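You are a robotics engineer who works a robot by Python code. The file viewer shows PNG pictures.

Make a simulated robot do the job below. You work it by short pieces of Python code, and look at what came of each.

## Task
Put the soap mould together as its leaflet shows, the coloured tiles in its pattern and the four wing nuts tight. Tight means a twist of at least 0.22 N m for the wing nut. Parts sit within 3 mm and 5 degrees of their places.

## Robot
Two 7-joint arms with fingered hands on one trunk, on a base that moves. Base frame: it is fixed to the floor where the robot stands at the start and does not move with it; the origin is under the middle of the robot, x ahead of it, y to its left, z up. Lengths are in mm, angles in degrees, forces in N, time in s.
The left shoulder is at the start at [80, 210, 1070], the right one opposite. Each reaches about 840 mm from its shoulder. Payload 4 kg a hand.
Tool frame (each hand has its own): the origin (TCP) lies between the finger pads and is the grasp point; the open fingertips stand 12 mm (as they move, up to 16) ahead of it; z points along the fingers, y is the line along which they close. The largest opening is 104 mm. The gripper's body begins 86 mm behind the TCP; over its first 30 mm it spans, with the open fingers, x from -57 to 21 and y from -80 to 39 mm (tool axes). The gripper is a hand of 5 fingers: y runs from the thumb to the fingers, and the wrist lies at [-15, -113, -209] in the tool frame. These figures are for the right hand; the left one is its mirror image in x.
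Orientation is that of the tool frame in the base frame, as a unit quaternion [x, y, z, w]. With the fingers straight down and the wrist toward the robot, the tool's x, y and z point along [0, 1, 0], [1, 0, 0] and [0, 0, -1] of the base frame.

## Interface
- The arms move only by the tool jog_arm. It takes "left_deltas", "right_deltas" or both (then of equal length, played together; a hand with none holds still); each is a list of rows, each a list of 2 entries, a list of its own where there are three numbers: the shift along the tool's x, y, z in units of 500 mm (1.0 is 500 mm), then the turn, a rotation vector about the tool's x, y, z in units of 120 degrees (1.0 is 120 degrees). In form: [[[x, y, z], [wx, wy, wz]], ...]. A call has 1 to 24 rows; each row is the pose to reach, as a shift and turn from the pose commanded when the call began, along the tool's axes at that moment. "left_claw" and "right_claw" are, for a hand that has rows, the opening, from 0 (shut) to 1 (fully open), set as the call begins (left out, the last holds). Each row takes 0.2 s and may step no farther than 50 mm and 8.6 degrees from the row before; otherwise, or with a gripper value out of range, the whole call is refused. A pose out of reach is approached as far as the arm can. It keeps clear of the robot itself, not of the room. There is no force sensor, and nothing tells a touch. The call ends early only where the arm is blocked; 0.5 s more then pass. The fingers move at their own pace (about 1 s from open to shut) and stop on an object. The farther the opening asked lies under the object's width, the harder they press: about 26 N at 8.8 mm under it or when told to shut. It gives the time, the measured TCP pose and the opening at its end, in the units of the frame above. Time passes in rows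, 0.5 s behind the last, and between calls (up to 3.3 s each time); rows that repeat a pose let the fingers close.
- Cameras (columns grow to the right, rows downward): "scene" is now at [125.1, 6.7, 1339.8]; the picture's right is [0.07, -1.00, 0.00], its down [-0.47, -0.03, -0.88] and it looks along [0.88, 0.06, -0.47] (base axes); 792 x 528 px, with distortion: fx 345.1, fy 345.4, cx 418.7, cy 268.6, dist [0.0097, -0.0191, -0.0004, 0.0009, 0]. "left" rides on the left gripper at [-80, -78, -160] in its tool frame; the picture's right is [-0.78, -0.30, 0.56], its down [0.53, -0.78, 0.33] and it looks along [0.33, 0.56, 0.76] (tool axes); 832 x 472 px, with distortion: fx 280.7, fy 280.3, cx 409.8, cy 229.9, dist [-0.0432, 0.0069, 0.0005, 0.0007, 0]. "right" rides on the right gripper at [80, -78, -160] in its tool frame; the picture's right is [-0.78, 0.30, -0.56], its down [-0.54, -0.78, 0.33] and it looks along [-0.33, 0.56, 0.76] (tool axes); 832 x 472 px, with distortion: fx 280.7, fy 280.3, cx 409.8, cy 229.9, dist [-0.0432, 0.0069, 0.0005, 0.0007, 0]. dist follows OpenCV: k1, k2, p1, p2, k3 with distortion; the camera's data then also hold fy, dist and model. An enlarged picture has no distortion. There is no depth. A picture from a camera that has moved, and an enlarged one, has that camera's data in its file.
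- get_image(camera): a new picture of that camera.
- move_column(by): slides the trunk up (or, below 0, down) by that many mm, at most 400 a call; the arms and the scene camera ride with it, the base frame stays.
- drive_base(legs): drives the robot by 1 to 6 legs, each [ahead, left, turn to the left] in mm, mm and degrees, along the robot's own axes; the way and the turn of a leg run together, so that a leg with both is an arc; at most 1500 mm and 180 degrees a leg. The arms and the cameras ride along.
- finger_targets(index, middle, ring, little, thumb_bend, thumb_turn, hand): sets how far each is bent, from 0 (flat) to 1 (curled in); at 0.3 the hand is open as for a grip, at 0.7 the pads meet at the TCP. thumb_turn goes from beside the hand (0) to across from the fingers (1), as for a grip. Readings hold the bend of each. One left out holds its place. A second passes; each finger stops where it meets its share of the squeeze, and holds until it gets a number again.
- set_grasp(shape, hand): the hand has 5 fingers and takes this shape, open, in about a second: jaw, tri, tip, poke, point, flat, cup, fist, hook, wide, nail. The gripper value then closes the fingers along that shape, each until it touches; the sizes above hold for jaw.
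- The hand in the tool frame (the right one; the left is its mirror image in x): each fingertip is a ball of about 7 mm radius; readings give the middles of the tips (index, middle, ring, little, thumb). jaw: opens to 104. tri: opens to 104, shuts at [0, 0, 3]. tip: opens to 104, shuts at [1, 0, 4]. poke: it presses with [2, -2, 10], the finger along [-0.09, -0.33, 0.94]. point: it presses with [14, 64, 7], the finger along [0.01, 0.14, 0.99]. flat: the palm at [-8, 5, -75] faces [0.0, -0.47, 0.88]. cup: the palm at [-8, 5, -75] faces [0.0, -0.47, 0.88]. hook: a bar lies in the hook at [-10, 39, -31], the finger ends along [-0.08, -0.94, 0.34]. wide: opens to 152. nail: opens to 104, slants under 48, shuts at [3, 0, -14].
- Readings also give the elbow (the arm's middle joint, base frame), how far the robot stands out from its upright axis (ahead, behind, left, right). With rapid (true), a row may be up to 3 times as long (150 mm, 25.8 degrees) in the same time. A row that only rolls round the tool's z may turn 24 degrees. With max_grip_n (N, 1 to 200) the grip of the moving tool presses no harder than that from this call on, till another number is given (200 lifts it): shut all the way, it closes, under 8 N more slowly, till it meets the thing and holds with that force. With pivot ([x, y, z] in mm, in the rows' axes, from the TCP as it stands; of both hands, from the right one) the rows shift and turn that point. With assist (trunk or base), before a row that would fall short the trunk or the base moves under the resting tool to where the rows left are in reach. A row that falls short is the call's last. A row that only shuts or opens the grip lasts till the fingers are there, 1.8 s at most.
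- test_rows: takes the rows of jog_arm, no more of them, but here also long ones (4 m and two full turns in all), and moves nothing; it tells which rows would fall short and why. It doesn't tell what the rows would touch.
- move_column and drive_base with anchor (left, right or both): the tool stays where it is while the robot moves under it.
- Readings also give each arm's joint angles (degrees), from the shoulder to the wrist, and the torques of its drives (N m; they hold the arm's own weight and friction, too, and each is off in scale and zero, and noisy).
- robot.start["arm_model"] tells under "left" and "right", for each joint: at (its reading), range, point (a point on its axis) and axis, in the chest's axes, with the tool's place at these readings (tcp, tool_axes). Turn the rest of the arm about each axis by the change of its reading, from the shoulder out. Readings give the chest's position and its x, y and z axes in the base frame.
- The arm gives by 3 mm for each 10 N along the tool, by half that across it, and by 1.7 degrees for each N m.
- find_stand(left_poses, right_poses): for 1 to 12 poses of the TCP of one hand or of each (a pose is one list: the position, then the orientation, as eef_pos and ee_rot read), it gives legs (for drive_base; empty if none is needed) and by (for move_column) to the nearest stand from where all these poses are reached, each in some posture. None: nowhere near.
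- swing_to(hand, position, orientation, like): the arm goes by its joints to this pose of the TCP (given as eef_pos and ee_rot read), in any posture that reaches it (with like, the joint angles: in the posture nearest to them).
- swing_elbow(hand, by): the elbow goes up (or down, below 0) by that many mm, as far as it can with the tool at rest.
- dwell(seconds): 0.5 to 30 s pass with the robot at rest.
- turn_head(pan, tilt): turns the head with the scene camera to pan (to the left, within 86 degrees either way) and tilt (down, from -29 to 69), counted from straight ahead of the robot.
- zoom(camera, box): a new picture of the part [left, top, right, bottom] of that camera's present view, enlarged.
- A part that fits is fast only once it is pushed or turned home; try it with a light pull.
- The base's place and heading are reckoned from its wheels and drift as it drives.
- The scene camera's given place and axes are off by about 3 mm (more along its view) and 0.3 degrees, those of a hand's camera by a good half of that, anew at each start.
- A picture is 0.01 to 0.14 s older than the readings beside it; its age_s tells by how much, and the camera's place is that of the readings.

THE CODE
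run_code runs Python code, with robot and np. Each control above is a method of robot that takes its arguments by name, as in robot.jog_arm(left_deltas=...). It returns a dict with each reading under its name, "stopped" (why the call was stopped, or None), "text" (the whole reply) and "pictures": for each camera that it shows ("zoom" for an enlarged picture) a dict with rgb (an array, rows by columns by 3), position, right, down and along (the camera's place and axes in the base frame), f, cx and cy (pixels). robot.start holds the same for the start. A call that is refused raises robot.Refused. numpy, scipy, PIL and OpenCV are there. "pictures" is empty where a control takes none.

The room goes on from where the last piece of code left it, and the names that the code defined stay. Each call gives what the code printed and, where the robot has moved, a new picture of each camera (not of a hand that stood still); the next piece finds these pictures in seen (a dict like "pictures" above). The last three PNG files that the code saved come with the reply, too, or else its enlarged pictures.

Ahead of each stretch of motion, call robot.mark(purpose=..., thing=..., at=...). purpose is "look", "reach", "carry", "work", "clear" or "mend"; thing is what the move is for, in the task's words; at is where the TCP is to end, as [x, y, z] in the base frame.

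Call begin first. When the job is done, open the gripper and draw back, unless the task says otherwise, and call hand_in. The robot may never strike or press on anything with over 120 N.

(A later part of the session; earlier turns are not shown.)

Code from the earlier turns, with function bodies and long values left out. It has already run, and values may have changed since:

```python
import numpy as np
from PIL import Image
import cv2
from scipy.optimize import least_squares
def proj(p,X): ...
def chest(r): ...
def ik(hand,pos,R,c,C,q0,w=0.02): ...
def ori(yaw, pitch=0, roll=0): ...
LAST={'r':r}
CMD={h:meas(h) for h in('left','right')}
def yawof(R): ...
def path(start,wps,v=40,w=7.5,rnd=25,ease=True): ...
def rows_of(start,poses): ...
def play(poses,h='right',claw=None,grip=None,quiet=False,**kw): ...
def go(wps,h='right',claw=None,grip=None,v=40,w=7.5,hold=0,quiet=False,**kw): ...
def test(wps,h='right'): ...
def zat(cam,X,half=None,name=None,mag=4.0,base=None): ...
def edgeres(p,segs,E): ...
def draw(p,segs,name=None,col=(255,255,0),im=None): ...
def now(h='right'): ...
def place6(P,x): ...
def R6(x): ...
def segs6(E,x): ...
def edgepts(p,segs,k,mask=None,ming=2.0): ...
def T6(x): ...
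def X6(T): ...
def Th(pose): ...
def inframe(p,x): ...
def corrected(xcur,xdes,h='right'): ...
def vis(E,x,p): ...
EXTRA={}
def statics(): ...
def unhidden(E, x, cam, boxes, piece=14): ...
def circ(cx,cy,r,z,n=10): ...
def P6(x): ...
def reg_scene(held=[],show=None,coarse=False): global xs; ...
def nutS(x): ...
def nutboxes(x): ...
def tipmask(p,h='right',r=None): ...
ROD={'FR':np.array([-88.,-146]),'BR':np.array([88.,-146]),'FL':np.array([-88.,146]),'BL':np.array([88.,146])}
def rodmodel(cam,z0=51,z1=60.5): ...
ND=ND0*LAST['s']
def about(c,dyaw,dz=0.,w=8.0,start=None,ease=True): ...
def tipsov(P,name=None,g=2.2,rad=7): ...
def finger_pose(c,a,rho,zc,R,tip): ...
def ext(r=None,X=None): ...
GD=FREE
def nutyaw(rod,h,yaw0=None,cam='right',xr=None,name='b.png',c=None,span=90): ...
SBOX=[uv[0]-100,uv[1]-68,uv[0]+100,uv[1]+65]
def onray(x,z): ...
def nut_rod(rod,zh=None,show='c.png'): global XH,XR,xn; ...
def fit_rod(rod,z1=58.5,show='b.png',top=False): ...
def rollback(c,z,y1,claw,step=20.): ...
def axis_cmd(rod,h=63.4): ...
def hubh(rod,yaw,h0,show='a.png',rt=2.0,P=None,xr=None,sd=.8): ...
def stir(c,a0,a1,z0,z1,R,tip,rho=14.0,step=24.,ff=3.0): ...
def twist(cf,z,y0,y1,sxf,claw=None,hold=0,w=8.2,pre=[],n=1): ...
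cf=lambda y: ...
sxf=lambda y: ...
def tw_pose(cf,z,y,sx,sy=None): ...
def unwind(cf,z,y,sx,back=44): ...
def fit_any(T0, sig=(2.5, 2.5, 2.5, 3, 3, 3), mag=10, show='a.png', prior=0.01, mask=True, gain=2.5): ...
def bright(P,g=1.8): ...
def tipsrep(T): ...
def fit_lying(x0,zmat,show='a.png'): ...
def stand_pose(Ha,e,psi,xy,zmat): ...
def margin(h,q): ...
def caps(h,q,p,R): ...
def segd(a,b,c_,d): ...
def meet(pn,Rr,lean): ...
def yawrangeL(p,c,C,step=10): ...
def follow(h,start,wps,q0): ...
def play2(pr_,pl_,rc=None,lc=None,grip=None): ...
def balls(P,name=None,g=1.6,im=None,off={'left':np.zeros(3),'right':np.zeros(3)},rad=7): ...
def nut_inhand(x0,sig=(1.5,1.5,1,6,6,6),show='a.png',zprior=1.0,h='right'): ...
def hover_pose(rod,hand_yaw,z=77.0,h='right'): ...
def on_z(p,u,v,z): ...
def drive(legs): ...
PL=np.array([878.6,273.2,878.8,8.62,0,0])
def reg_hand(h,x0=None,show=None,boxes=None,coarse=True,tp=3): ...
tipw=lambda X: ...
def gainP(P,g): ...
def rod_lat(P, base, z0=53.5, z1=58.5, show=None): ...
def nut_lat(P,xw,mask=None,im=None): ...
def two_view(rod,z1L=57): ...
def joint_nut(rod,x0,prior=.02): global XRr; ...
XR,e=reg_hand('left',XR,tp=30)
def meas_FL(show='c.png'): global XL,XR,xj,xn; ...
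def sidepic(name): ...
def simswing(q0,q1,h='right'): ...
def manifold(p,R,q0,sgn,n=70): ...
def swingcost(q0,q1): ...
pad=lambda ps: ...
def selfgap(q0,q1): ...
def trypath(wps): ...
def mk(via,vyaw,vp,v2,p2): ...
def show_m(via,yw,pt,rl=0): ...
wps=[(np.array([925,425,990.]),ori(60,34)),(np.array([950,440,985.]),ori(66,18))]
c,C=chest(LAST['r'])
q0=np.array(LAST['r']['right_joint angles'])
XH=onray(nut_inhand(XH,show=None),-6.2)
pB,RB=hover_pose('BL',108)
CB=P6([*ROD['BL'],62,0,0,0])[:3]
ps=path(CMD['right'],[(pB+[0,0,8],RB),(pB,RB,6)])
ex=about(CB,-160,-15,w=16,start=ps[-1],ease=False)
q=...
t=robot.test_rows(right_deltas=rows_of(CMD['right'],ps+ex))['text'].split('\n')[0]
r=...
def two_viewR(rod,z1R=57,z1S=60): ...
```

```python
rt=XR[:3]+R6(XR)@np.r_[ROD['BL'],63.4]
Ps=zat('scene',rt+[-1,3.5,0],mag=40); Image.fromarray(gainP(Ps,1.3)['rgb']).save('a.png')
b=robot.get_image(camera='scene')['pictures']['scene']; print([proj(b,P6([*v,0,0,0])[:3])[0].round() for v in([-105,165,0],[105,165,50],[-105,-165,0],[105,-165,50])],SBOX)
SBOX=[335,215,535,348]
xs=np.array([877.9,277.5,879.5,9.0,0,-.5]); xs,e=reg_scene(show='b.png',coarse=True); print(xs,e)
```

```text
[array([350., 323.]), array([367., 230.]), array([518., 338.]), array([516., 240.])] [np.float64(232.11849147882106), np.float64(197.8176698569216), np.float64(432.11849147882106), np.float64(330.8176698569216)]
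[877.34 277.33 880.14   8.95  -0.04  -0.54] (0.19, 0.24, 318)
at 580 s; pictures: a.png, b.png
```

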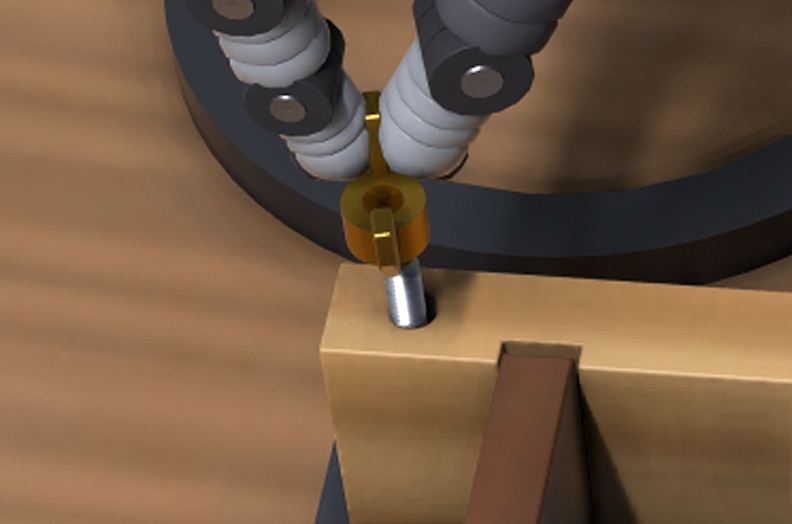

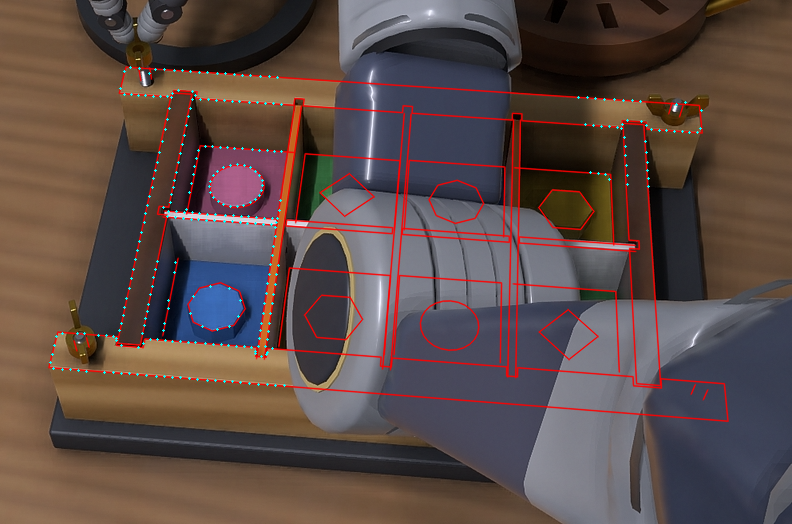

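```python
def joint2(rod,x0,cams,prior=.02,zr=(52.5,58),rodfix=True,names=('a.png','b.png')):
    # cams: list of (camera, plate pose in its frame, gain, mag, hand for the mask)
    Q=[];M=[];A=[];B=[]
    for cam,X,g,mag,hm in cams:
        P=gainP(zat(cam,X[:3]+R6(X)@np.r_[ROD[rod],64],mag=mag),g); q=inframe(P,X); M.append(tipmask(P,hm) if hm else None)
        if rodfix:
            s,t,_=rod_lat(q,np.r_[ROD[rod],0.],*zr); q['position']=q['position']-s*t; print(cam,'rod s',round(s,2),t.round(2))
        Q.append(q)
    x=np.array(x0,float)
    for k in(14,10,6,4,3):
        D=[]
        for q,m in zip(Q,M):
            E=unhidden(nutS(x),x,q['position'],nutboxes(x),piece=2.5); sg=segs6(E,x); i=np.where(vis(E,x,q)>0)[0]
            e=edgepts(q,sg[i],k,m,1.5); e[:,0]=i[e[:,0].astype(int)]; D.append((q,E,e))
        fs=max(.7,k/4)
        def g_(y):
            d=np.concatenate([edgeres(q,segs6(E,y),e) for q,E,e in D]); return np.r_[np.sign(d)*fs*np.sqrt(np.log1p((d/fs)**2)),prior*(y-x0)]
        s_=least_squares(g_,x); x=s_.x
    for (q,E,e),nm in zip(D,names):
        im=draw(q,segs6(E,x)[vis(E,x,q)>0],col=(255,0,0),im=q['rgb'].copy()); xr=np.r_[ROD[rod],0,0,0,0]
        im=draw(q,segs6(EXTRA['front' if rod[0]=='F' else 'back'],np.zeros(6)),col=(0,160,255),im=im)
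        draw(q,list(segs6(rodmodel(q['position'],50,61.6)(xr),xr))+list(segs6(circ(0,0,2,63.4,24)+circ(0,0,3,50,24),xr)),nm,col=(0,255,0),im=im)
    print('nut',x,'res',np.median(abs(s_.fun)).round(2),'base',place6([[0,0,-ND[1]]],x)[0]); return x
for tp in(3,999):
    X_,e=reg_hand('right',XR,boxes=[[0,80,420,320],[0,232,420,472]],tp=tp,show='c.png'); print(X_,e,'BL tip',X_[:3]+R6(X_)@np.r_[ROD['BL'],63.4], 'was',rt)
    if tp==3: X3=X_
xj=joint2('BL',[89.9,147.6,74.3,-166.2,.2,.2],[('scene',xs,1.3,22,None),('right',XR,1.3,12,'right')])
```

```text
[875.4  275.36 878.2    8.56   0.64  -0.09] (0.21, 0.49, 1116) BL tip [940.68 432.12 943.35] was [940.88 432.27 942.94]
[875.49 274.68 880.07   8.62   0.02   0.36] (0.21, 0.46, 1062) BL tip [940.99 432.27 942.97] was [940.88 432.27 942.94]
scene rod s -0.26 [ 0.28 -0.96  0.  ]
right rod s -0.48 [ 0.92 -0.4   0.  ]
nut [  90.18  147.87   73.31 -166.76    0.37    0.71] res 0.59 base [ 90.29 147.84  65.4 ]
at 580 s; pictures: c.png, a.png, b.png
```

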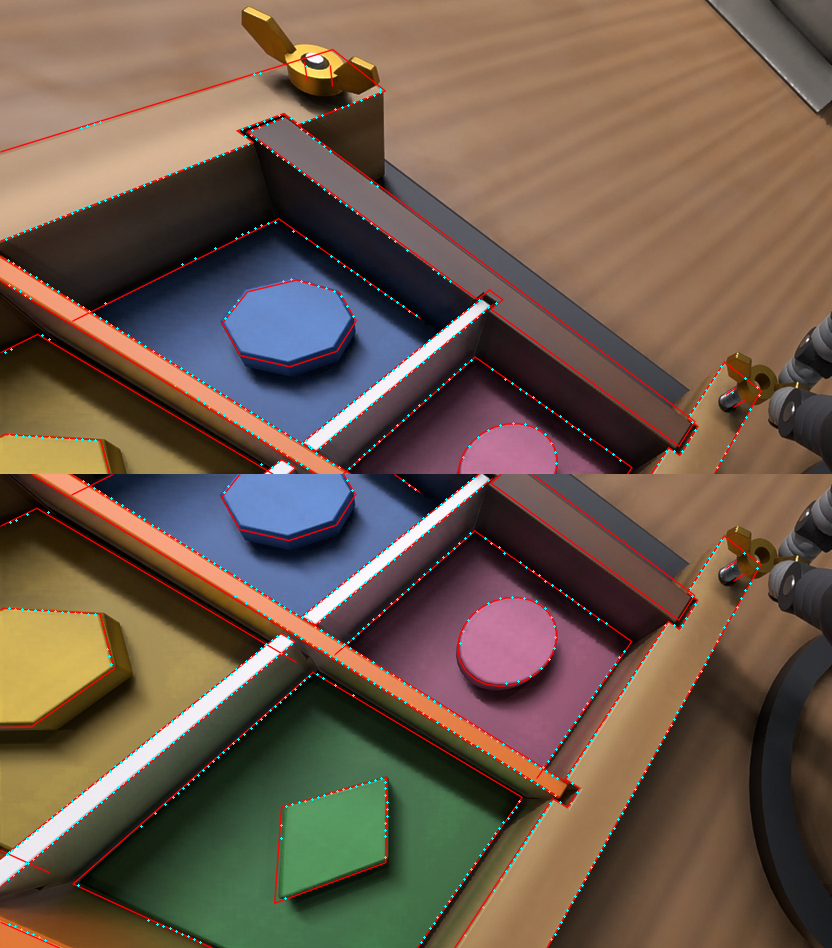

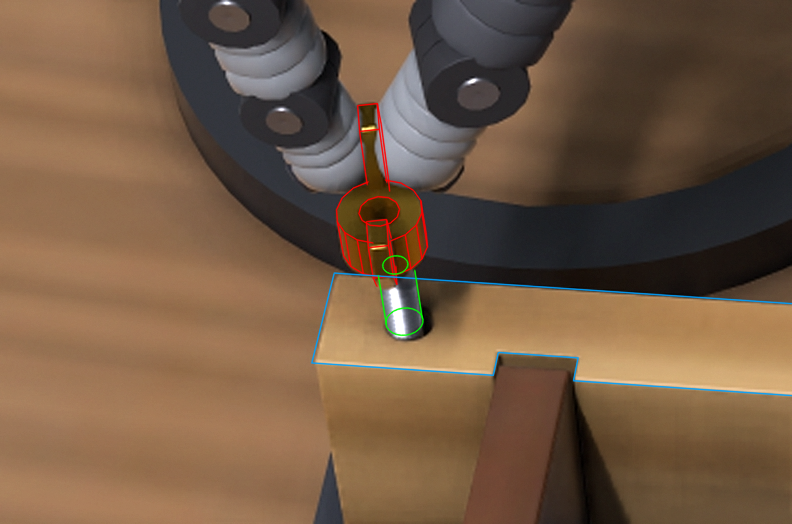

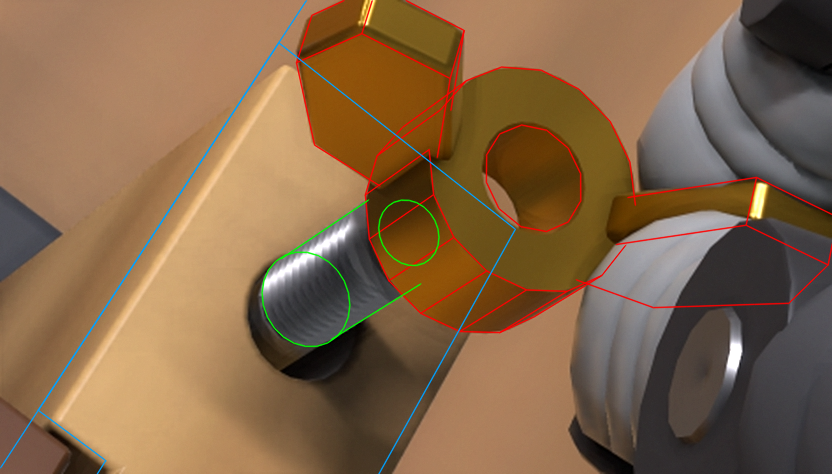

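```python
p1,R1=corrected(xj,[88,146,73.3,xj[3],0,0]); print(p1-CMD['right'][0]); R1=CMD['right'][1]; p1=CMD['right'][0]+R6(PL)@np.r_[88-xj[0],146-xj[1],0]
r=play([((p1+CMD['right'][0])/2,R1),(p1,R1)])
def meas_BL(x0):
    global XR,xs,xj,XH
    XR,e=reg_hand('right',XR,boxes=[[0,80,420,320],[0,232,420,472]],tp=999); xs,e2=reg_scene(); print(XR,e,xs,e2)
    x=nut_inhand(XH,sig=(1,1,.3,3,3,3),show=None,zprior=3); XH=onray(x,-6.2)
    xn=X6(np.linalg.inv(T6(XR))@Th(now())@T6(XH)); print('one camera',xn)
    xj=joint2('BL',xn+x0,[('scene',xs,1.3,22,None),('right',XR,1.3,12,'right')],zr=(52,56.5)); return xn
xn=meas_BL(np.array([1,1.2,-2.2,0,0,0]))
```

```text
[-1.74 -2.19 -0.16]
right t=580.6 cam-tcp [952.55 435.06 959.78] yaw 108.0 errcam [-1.59  1.66 -2.01] errmeas [ 0.46  0.8  -1.1 ] rot [0.02 0.16 0.08] grip 0.0 q [10, 51, 26, 59, 25, -104, -79] tq [-0.32, 15.66, -0.61, 5.55, 0.78, -0.02, 0.07] 
[875.65 274.65 878.67   8.75   0.02   0.36] (0.22, 0.49, 1125) [877.31 277.23 880.15   8.94  -0.05  -0.54] (0.0, 0.25, 326)
nut in hand [-1.31 12.98 -6.62 94.36  6.88  0.8 ] 0.29 0.48 78
one camera [  86.93  143.94   75.65 -166.29   -0.13    0.03]
scene rod s -0.32 [ 0.28 -0.96  0.  ]
right rod s -0.38 [ 0.91 -0.41  0.  ]
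nut [  87.98  145.36   73.23 -166.83    0.24    0.71] res 0.57 base [ 88.08 145.35  65.31]
at 581 s; pictures: scene, a.png, b.png
```

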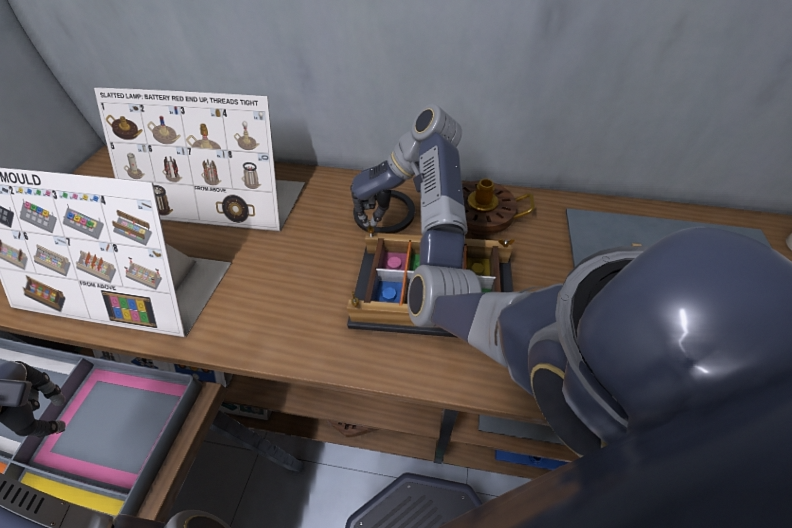

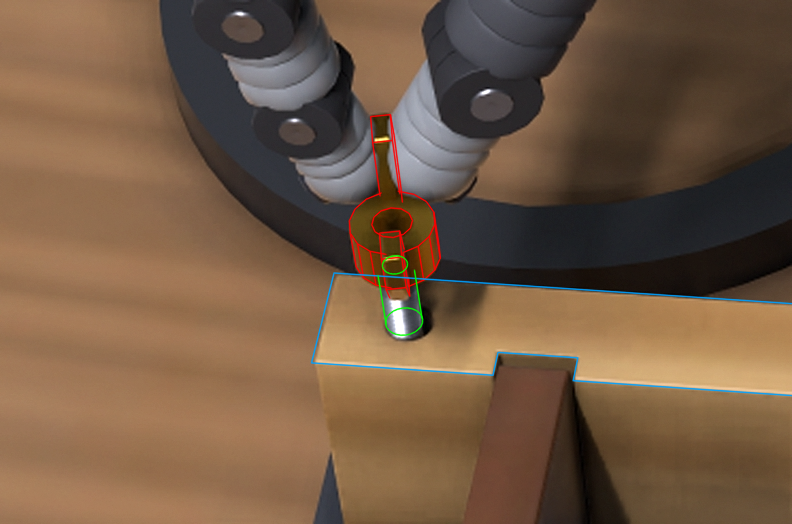

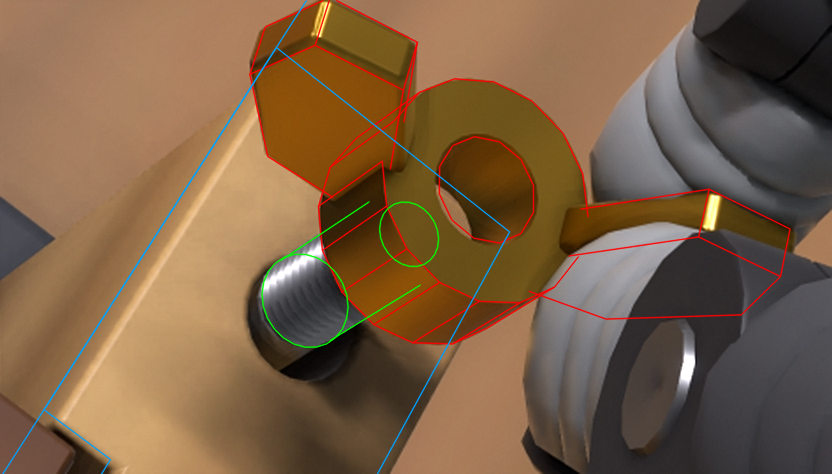

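```python
p0,R0c=CMD['right']; d=R6(PL)@np.array([.12,.72,0])
r=play([(p0+d+[0,0,-z],R0c) for z in(.5,2,3.8,5.5)]); print(r['right_fingertips'],ext()[1])
X0=XH.copy(); xn=meas_BL(np.array([1,1.3,-2.3,0,0,0])); print('change in hand',XH-X0)
```

```text
right t=581.7 cam-tcp [954.48 435.76 953.92] yaw 108.0 errcam [ 0.33  1.63 -2.37] errmeas [ 0.05  1.87 -3.5 ] rot [-0.06  0.03  0.09] grip 0.0 q [10, 51, 26, 58, 25, -103, -79] tq [-0.04, 15.73, -0.67, 5.35, 0.79, 0.18, 0.01] 
[[0.2, 7.6, 3.7], [-9.2, -2.4, -58.1], [-24.7, -4.2, -65.1], [-37.4, -5.6, -71.1], [2.3, -5.1, 3.2]] [ 0.4   0.35 -0.75  0.02  0.    0.01]
[876.83 274.32 879.1    8.66   0.02   0.36] (0.21, 0.47, 1067) [877.28 277.25 880.16   8.92  -0.06  -0.53] (0.0, 0.26, 328)
nut in hand [-0.79 13.38 -6.16 91.85  8.36 -0.3 ] 0.27 0.42 74
one camera [  87.3   145.67   69.43 -168.55    1.5    -1.28]
scene rod s 1.86 [ 0.29 -0.96  0.  ]
right rod s -2.32 [ 0.91 -0.41  0.  ]
nut [  89.84  149.26   63.93 -169.38    0.62    0.94] res 0.53 base [ 89.99 149.2   56.02]
change in hand [ 0.73  0.21  0.   -2.52  1.48 -1.1 ]
at 582 s; pictures: scene, right, a.png, b.png
```

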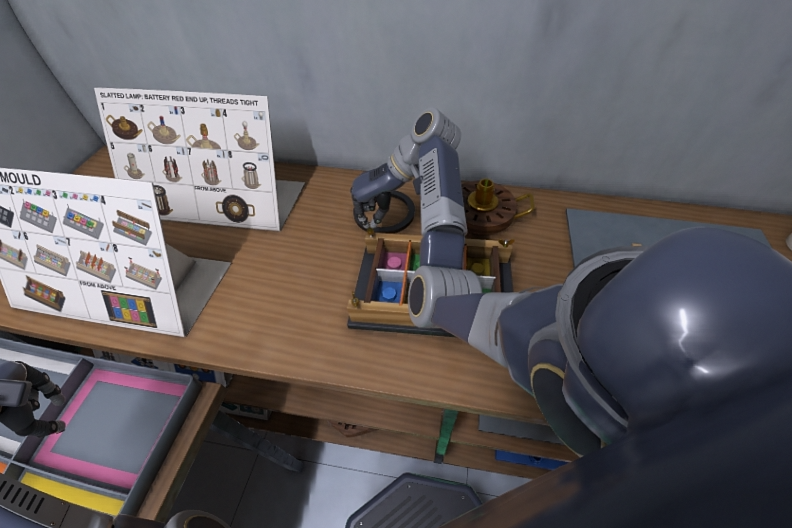

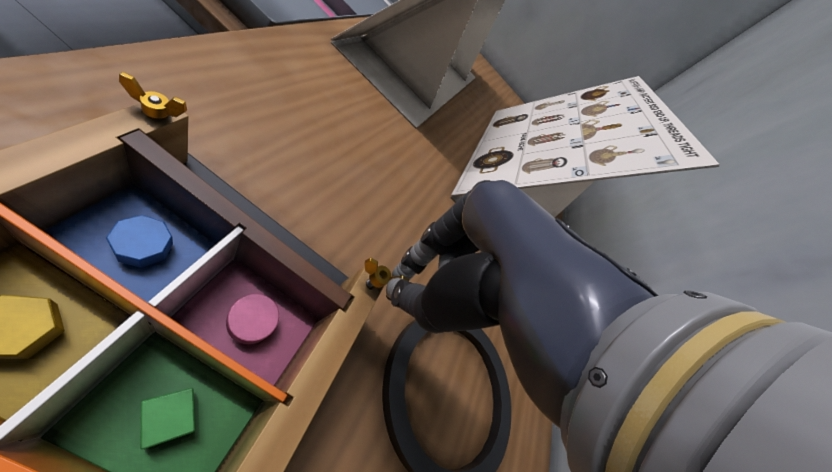

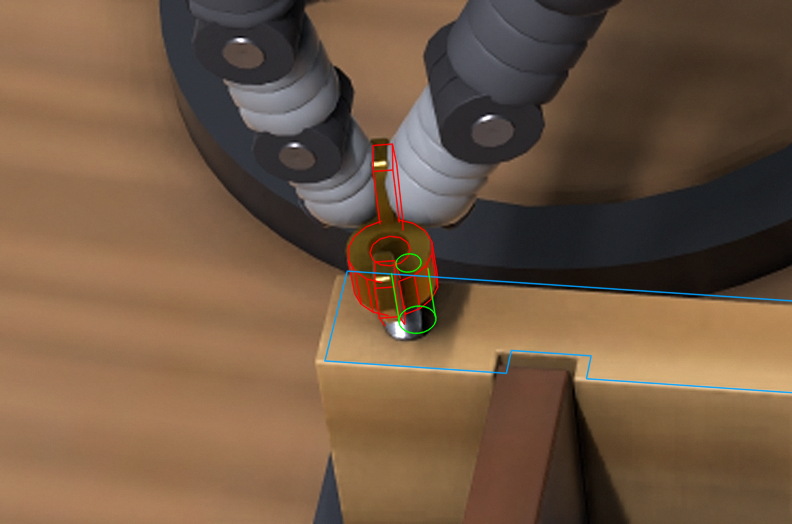

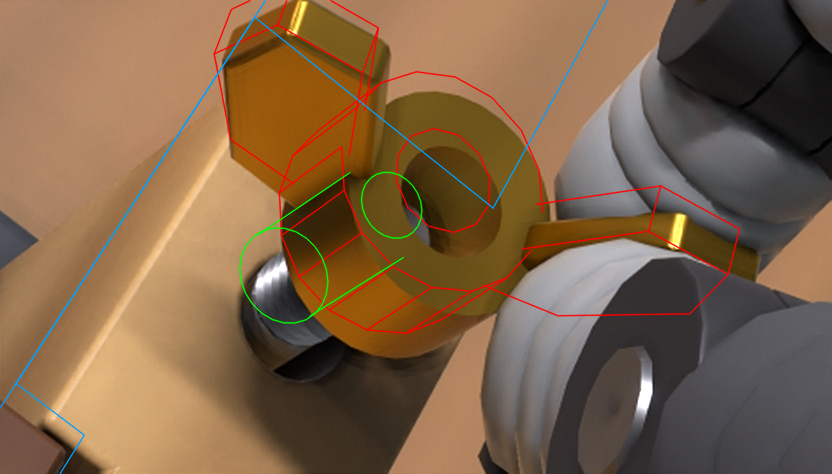

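```python
def shifted(X,s,t): X=np.array(X,float); X[:3]+=R6(X)@(s*np.array(t)); return X
xj=joint2('BL',xn+[1,1,-2.2,0,0,0],[('scene',shifted(xs,-.3,[.28,-.96,0]),1.3,22,None),('right',shifted(XR,-.4,[.91,-.41,0]),1.3,12,'right')],rodfix=False)
```

```text
nut [  88.06  146.66   67.69 -168.8     1.72   -0.85] res 0.53 base [ 87.99 146.4   59.78]
at 582 s; pictures: a.png, b.png
```

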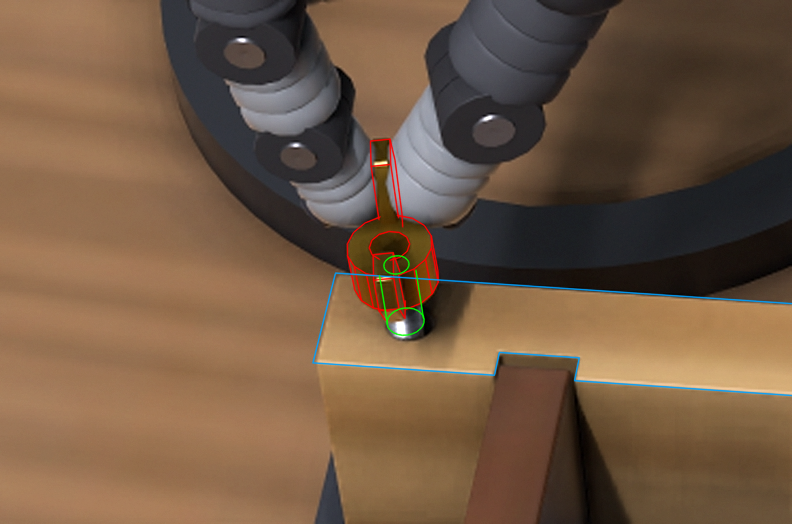

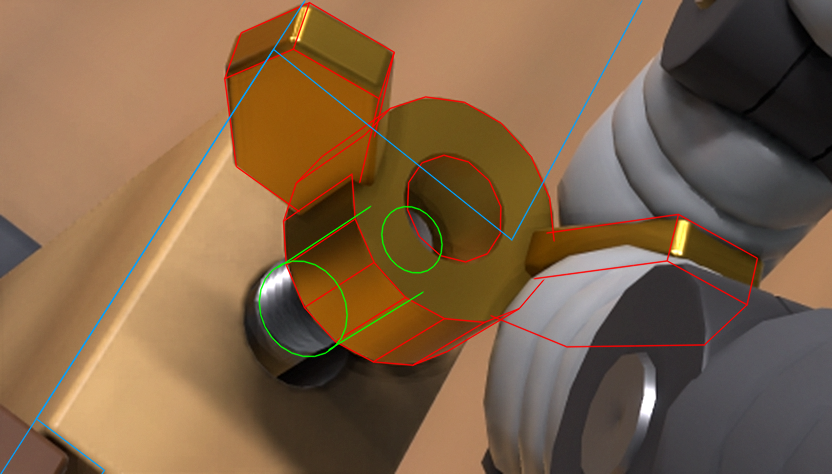

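```python
p0,R0c=CMD['right']; sh=R6(PL)@np.array([0,-.3,0]); CEN=p0+sh+R0c@np.array([12.6,.7,7]); print(CEN)
ps=[(p0+sh*s+[0,0,-z],R0c) for s,z in((.6,1.8),(1,3.8),(1,5.6))]; ps+=about(CEN,-160,-.45,w=8.2,start=ps[-1]); print(len(ps))
t=robot.test_rows(right_deltas=rows_of(CMD['right'],ps[:24]))['text'].split('\n')[0]; print(t)
if t.startswith('every'):
    robot.mark(purpose='work',thing='back left wing nut: start it on the thread',at=ps[-1][0].round(0).tolist())
    r=play(ps); print(r['right_fingertips'],ext()[1],[l for l in r['text'].split('\n') if 'reach' in l or 'allow' in l])
    X0=XH.copy(); x=nut_inhand(XH,sig=(2,2,1,8,8,8),show='c.png',zprior=1); print('change',x-X0)
    P0=gainP(zat('scene',xs[:3]+R6(xs)@np.r_[ROD['BL'],62],mag=22),1.3); Image.fromarray(P0['rgb']).save('a.png')
```

```text
[941.58 431.32 949.76]
24
every row is in reach
right t=586.9 cam-tcp [930.89 424.11 948.09] yaw -52.2 errcam [ 0.31 -0.53 -2.15] errmeas [-0.88 -0.84 -3.05] rot [-0.15 -0.36 -0.11] grip 0.0 q [-25, 53, 32, 55, -71, -104, 90] tq [-0.9, 17.91, -3.56, 4.89, -0.64, 0.98, 0.22] 
[[1.0, 7.4, 4.7], [-9.2, -2.4, -58.1], [-24.7, -4.2, -65.1], [-37.4, -5.6, -71.1], [1.0, -3.5, 1.8]] [ 1.72  5.1   0.54 -0.02  0.01 -0.09] ["right joints allow a turn about the tool's z of: [50.0, -240.0]"]
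nut in hand [-0.66 11.78 -6.76 98.32  7.65 -0.51] 0.27 0.4 63
change [ 0.1  -1.58 -0.56  6.48 -0.72 -0.21]
at 587 s; pictures: scene, right, c.png, a.png
```

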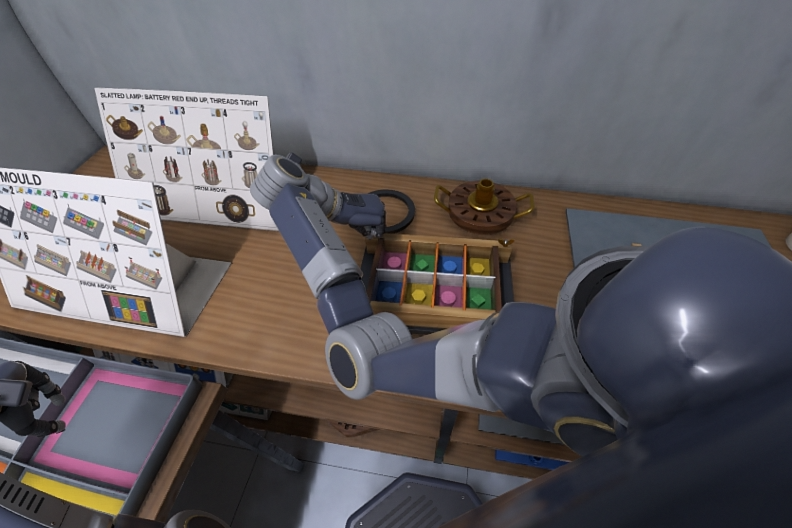

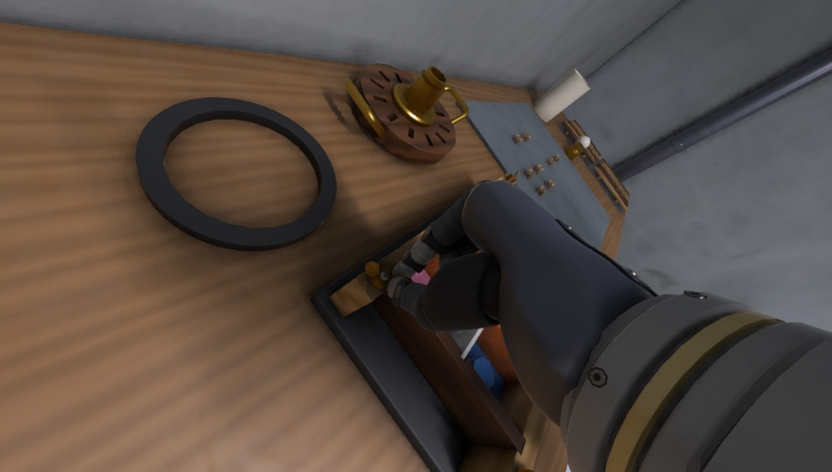

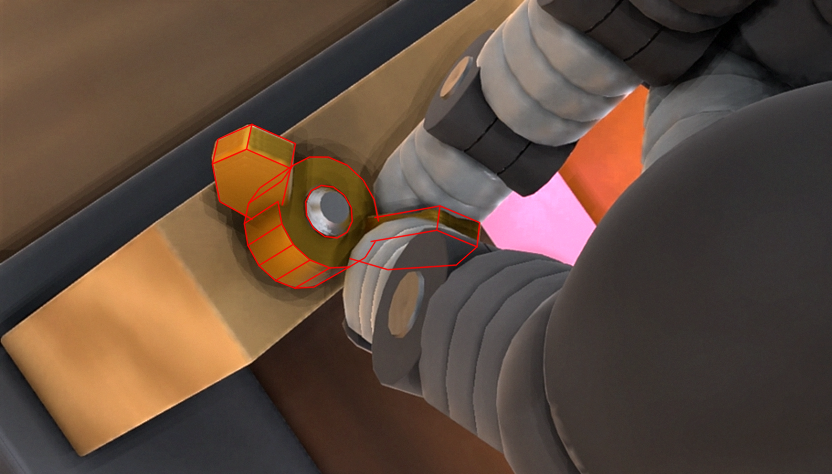

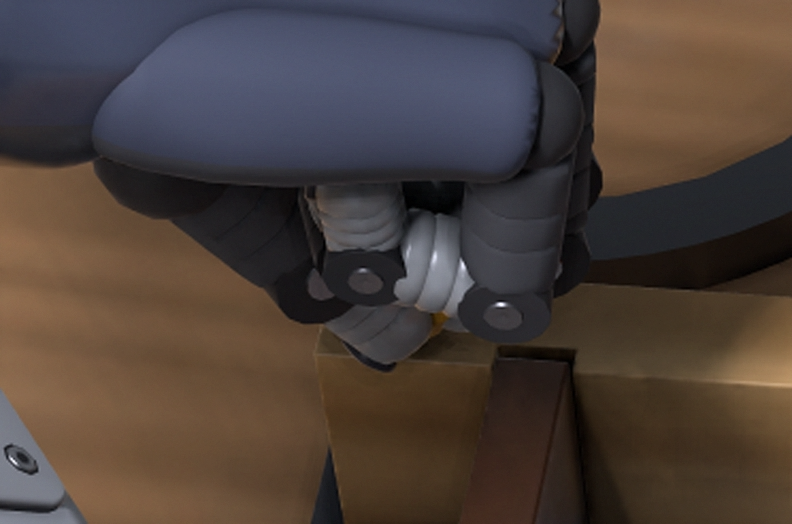

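```python
p0,R0c=CMD['right']; XR,e=reg_hand('right',XR,boxes=[[200,140,620,380],[200,232,620,472]],tp=999,show='c.png'); print(XR,e)
wy=nutyaw('BL',62.5,name='b.png'); h_a=hubh('BL',wy,62.2,show=None)
robot.mark(purpose='work',thing='back left wing nut: light pull to check the thread',at=(p0+[0,0,3]).round(0).tolist())
r=play([(p0+[0,0,1.5],R0c),(p0+[0,0,3],R0c)]); print(r['right_fingertips'],ext()[1])
XR,e=reg_hand('right',XR,boxes=[[200,140,620,380],[200,232,620,472]],tp=999); print(XR,e); h_b=hubh('BL',wy,62.2); print(h_a,h_b)
```

```text
[875.09 272.71 878.44   7.97   0.02   0.36] (0.07, 0.45, 206)
wing yaw (plate) 46.5 0.14
rod tip proud by 1.5 0.332
right t=587.7 cam-tcp [931.62 424.22 949.1 ] yaw -52.2 errcam [ 1.04 -0.42 -4.14] errmeas [-0.18 -0.24 -3.95] rot [-0.11 -0.22 -0.12] grip 0.0 q [-25, 53, 32, 56, -71, -104, 89] tq [-0.81, 18.3, -3.74, 6.15, -1.17, 0.9, 0.21] 
[[1.0, 7.4, 4.7], [-9.2, -2.4, -58.1], [-24.7, -4.2, -65.1], [-37.4, -5.6, -71.1], [1.4, -5.6, 1.7]] [ 1.57  3.69  3.72  0.02  0.01 -0.03]
[875.74 273.16 878.67   7.96   0.02   0.36] (0.08, 0.42, 209)
rod tip proud by 1.48 0.332
[ 86.19 145.69  60.5 ] [ 86.16 145.69  60.52]
at 588 s; pictures: scene, c.png, b.png, a.png
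```

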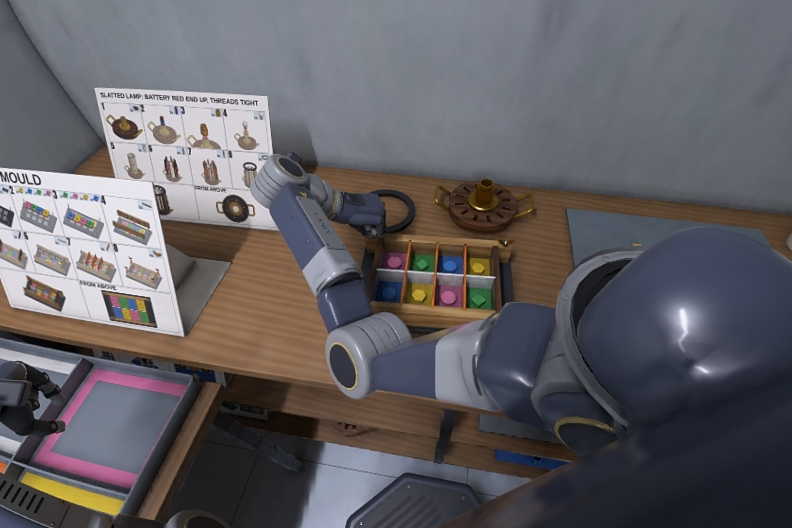

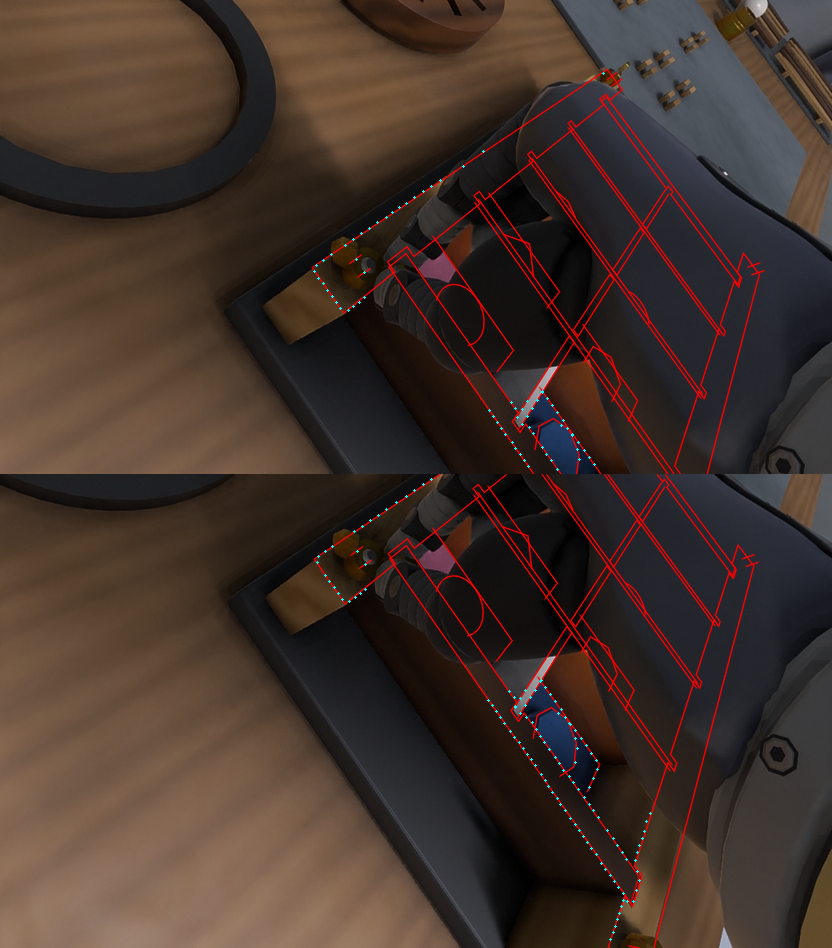

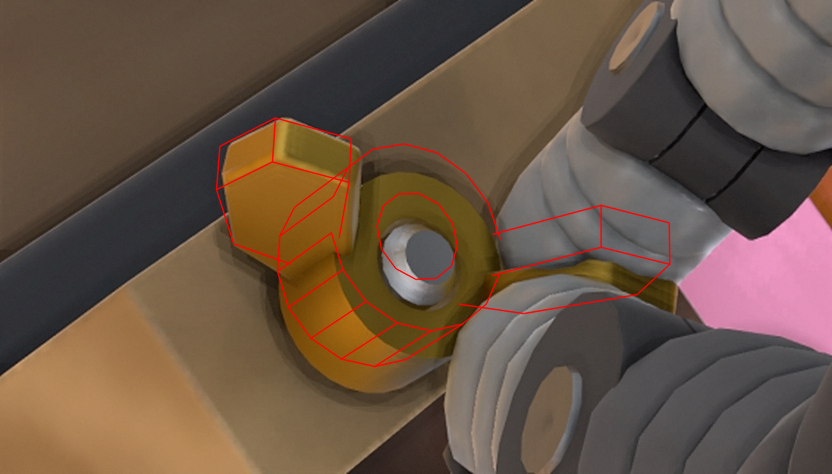

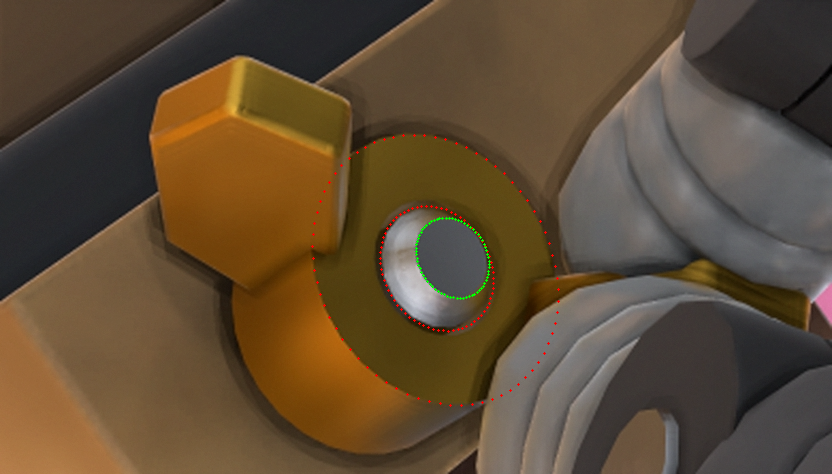

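```python
print('highest static edge',max(max(e[0][2],e[1][2]) for e in statics()))
CB=np.array([941.3,431.1]); Z0=880.7; ys=102; Rs=ori(ys)
ps=rollback(CB,Z0+70.5,ys,0.5); print(len(ps),CMD['right'][0])
t=robot.test_rows(right_deltas=rows_of(CMD['right'],ps))['text'].split('\n')[0]; print(t)
if t.startswith('every'):
    robot.mark(purpose='work',thing='back left wing nut: spin it down',at=np.r_[CB,Z0+66].round(1).tolist())
    r=play(ps,claw=0.5,grip=200); print(r['right_fingertips'],ext()[1],r['right_elbow']); GD.append((np.array(r['right_joint angles']),np.array(r['right_joint torques'])))
def nutstate(rod,h0,yaw0=None,c=None,boxes=[[0,80,420,320],[0,232,420,472]]):
    global XR
    r=LAST['r']; p,R=now(); X=p+R@np.array(r['right_fingertips'][0]); print('tip',r['right_fingertips'][0],'ext',ext(X=X)[1])
    XR,e=reg_hand('right',XR,boxes=boxes,tp=999); c=np.array(ROD[rod],float) if c is None else c
    hh=hubh(rod,yaw0 or 0,h0,rt=2.0,show=None); o=R6(XR).T@(np.array(robot.get_image(camera='right')['pictures']['right']['position'])-XR[:3]); a=o+(np.r_[hh[:2],62]-o)*(63.4-o[2])/(62-o[2])
    d=R6(XR).T@(X-XR[:3])-np.r_[a[:2],0]
    print('XR',XR,e,'ball r,ang(world),z',np.hypot(*d[:2]).round(1),(np.degrees(np.arctan2(d[1],d[0]))+XR[3]).round(0),d[2].round(1))
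    y=nutyaw(rod,hh[2]+1.4,yaw0,c=a[:2]); hh=hubh(rod,y,hh[2],rt=2.0); return y,hh[2]
XR=np.array([876,274.5,879.5,8.66,0.02,.3])
wy,hz=nutstate('BL',60.6,yaw0=38); ac=axis_cmd('BL')
```

```text
highest static edge 50.0
13 [930.58 424.64 953.25]
every row is in reach
right t=591.9 cam-tcp [940.11 434.   950.32] yaw 102.4 errcam [-1.19  2.9  -0.88] errmeas [ 0.2  1.4 -1.3] rot [-0.07 -0.03  0.44] grip 51.8 q [2, 48, 30, 67, 15, -103, -74] tq [-0.27, 15.44, -1.09, 5.5, 0.55, 0.14, 0.1] 
[[-0.1, 32.7, 4.0], [-9.2, -3.5, -46.3], [-25.8, -6.8, -56.3], [-35.6, -7.2, -61.9], [0.2, -34.6, 4.1]] [-0.13 -0.24  0.2  -0.01 -0.01 -0.08] [711.4, 247.7, 1041.8]
tip [-0.1, 32.7, 4.0] ext [-0.12 -0.25  0.18 -0.01 -0.01 -0.08]
rod tip proud by 1.42 0.291
XR [875.49 274.35 879.54   8.62   0.02   0.3 ] (0.2, 0.43, 1240) ball r,ang(world),z 34.9 101.0 67.1
wing yaw (plate) 38.0 0.52
rod tip proud by 1.42 0.291
rod tip proud by 1.4 0.29
axis plate [ 87.01 145.93  63.4 ] command frame [941.17 428.8  943.42]
at 592 s; pictures: scene, right, b.png, a.png
```

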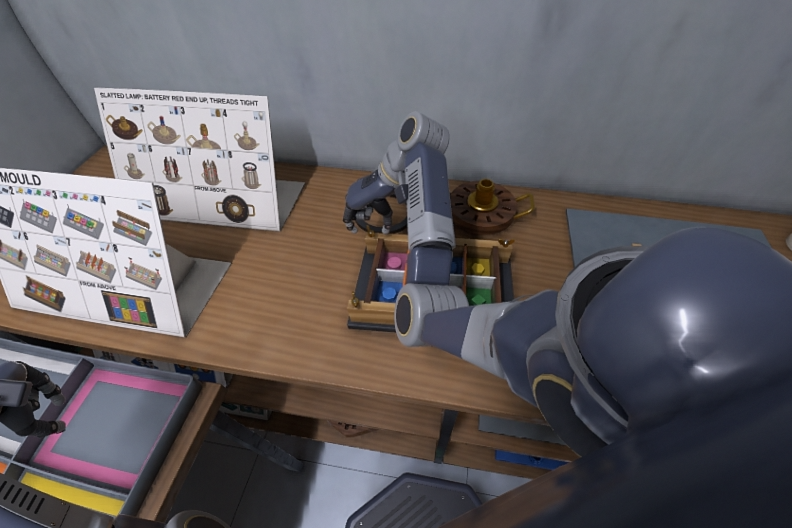

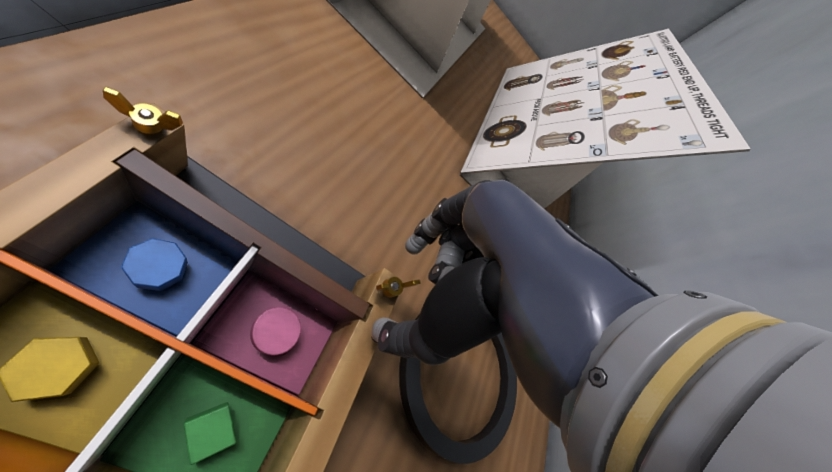

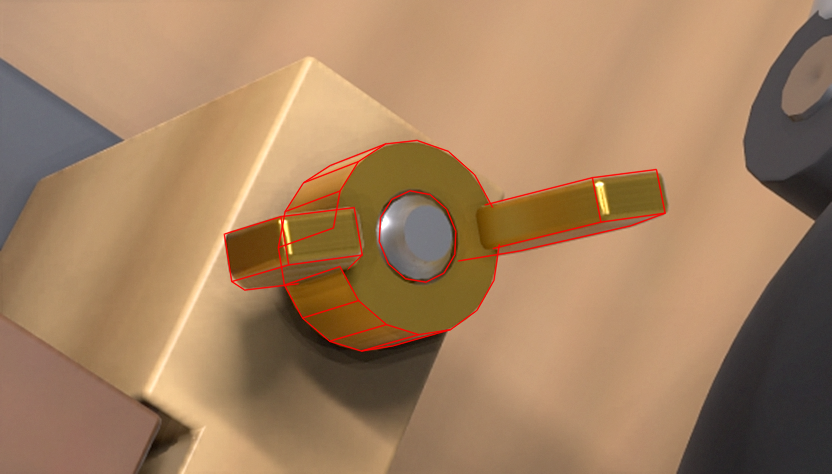

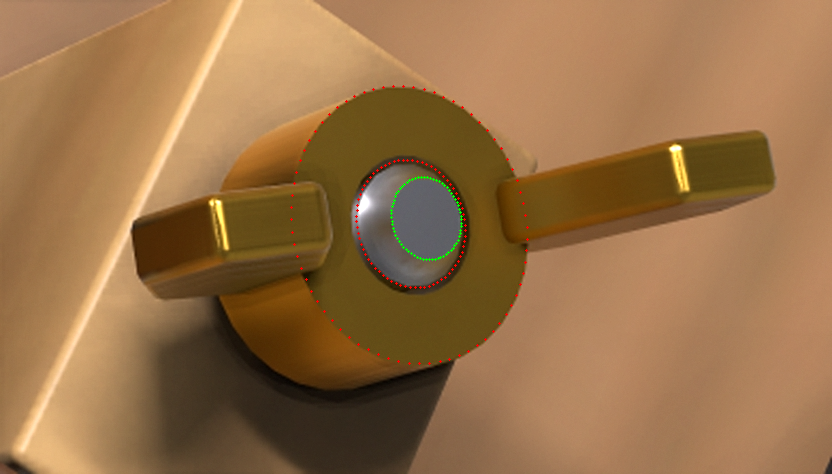

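```python
xs,e=reg_scene(); print(xs,e)
Ps=gainP(zat('scene',xs[:3]+R6(xs)@np.r_[ROD['BL'],62],mag=14),1.3); q=inframe(Ps,xs); im=Ps['rgb'].copy(); p,R=now(); r=LAST['r']
for i in(0,4):
    X=R6(XR).T@(p+R@np.array(r['right_fingertips'][i])-XR[:3]); print(X); cc=proj(q,X)[0]
    cv2.circle(im,(int(round(cc[0])),int(round(cc[1]))),int(round(7*q['f']/((X-q['position'])@q['along']))),(0,255,0),1); cv2.circle(im,(int(round(cc[0])),int(round(cc[1]))),2,(0,255,0),-1)
x=np.r_[87.01,145.93,62,38,0,0]; E=nutS(x); draw(q,segs6(E,x)[vis(E,x,q)>0],'a.png',col=(255,0,0),im=im)
P=zat('right',p,mag=3); tipsov(P,'b.png',g=1.6)
```

```text
[877.3  277.33 880.15   8.95  -0.07  -0.54] (0.0, 0.34, 280)
[ 85.38 180.82  67.11]
[ 89.57 113.65  67.15]
at 592 s; pictures: a.png, b.png
```

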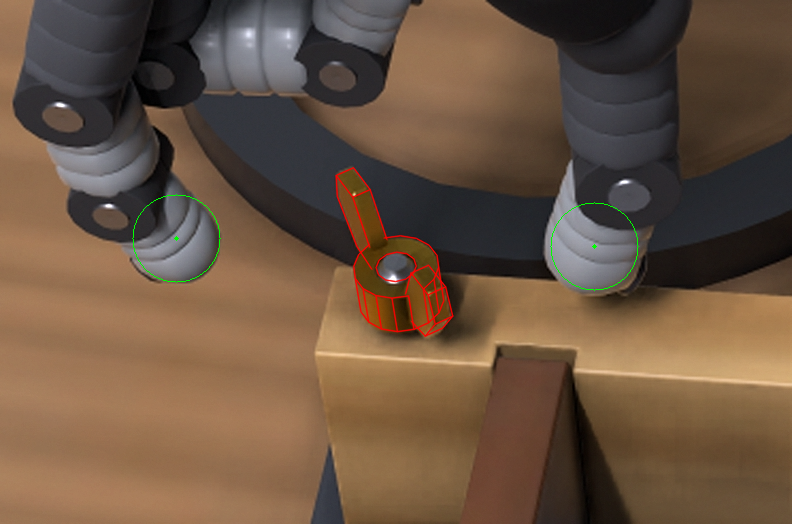

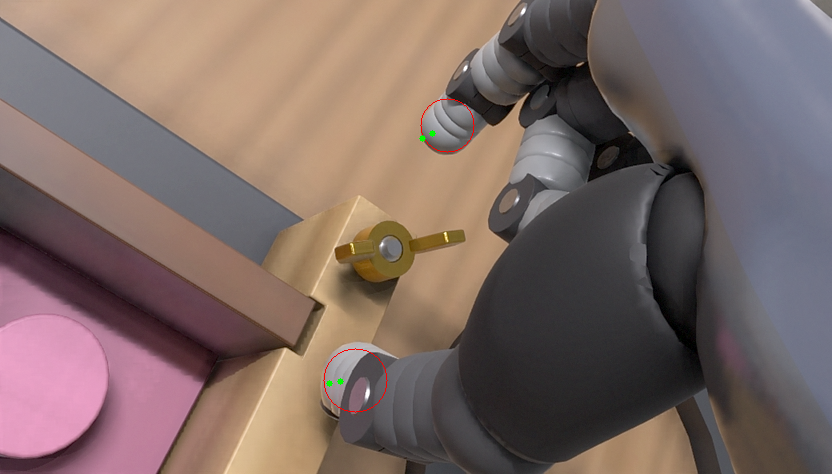

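```python
CB=np.array([941.2,429.2]); Z0=880.0; tip=np.array([0,32.8,4.0]); a0=ys+3; AF=a0-465
ps=[finger_pose(CB,a0,27,Z0+65.5,Rs,tip),finger_pose(CB,a0,19,Z0+64.2,Rs,tip),finger_pose(CB,a0,15,Z0+64,Rs,tip)]+stir(CB,a0,AF,Z0+64,Z0+63.4,Rs,tip); print(len(ps))
t=robot.test_rows(right_deltas=rows_of(CMD['right'],ps[:24]))['text'].split('\n')[0]; print(t)
if t.startswith('every'):
    robot.mark(purpose='work',thing='back left wing nut: spin it down',at=ps[-1][0].round(1).tolist())
    r=play(ps); wy,hz=nutstate('BL',59.4,yaw0=(AF-38-8.6+90)%180-90); ac=axis_cmd('BL'); print('expected wing',(AF-38-8.6+90)%180-90)
```

```text
24
every row is in reach
right t=597.2 cam-tcp [964.06 397.98 945.31] yaw 102.2 errcam [ 1.54  3.2  -2.09] errmeas [ 1.88  2.23 -1.1 ] rot [-0.07  0.08  0.22] grip 52.6 q [8, 48, 29, 66, 16, -105, -78] tq [0.68, 14.63, -0.78, 5.75, 0.16, -0.15, 0.07] 
tip [-1.3, 33.3, 3.5] ext [-0.12 -2.73  0.28  0.01 -0.02 -0.08]
rod tip proud by 2.7 0.336
XR [877.49 273.62 877.2    8.76   0.02   0.3 ] (0.24, 0.51, 1379) ball r,ang(world),z 16.2 -2.0 64.9
wing yaw (plate) -38.60000000000002 0.29
rod tip proud by 2.78 0.334
rod tip proud by 2.68 0.336
axis plate [ 87.53 146.02  63.4 ] command frame [940.54 428.31 942.45]
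expected wing -46.60000000000002
at 597 s; pictures: scene, right, b.png, a.png
```

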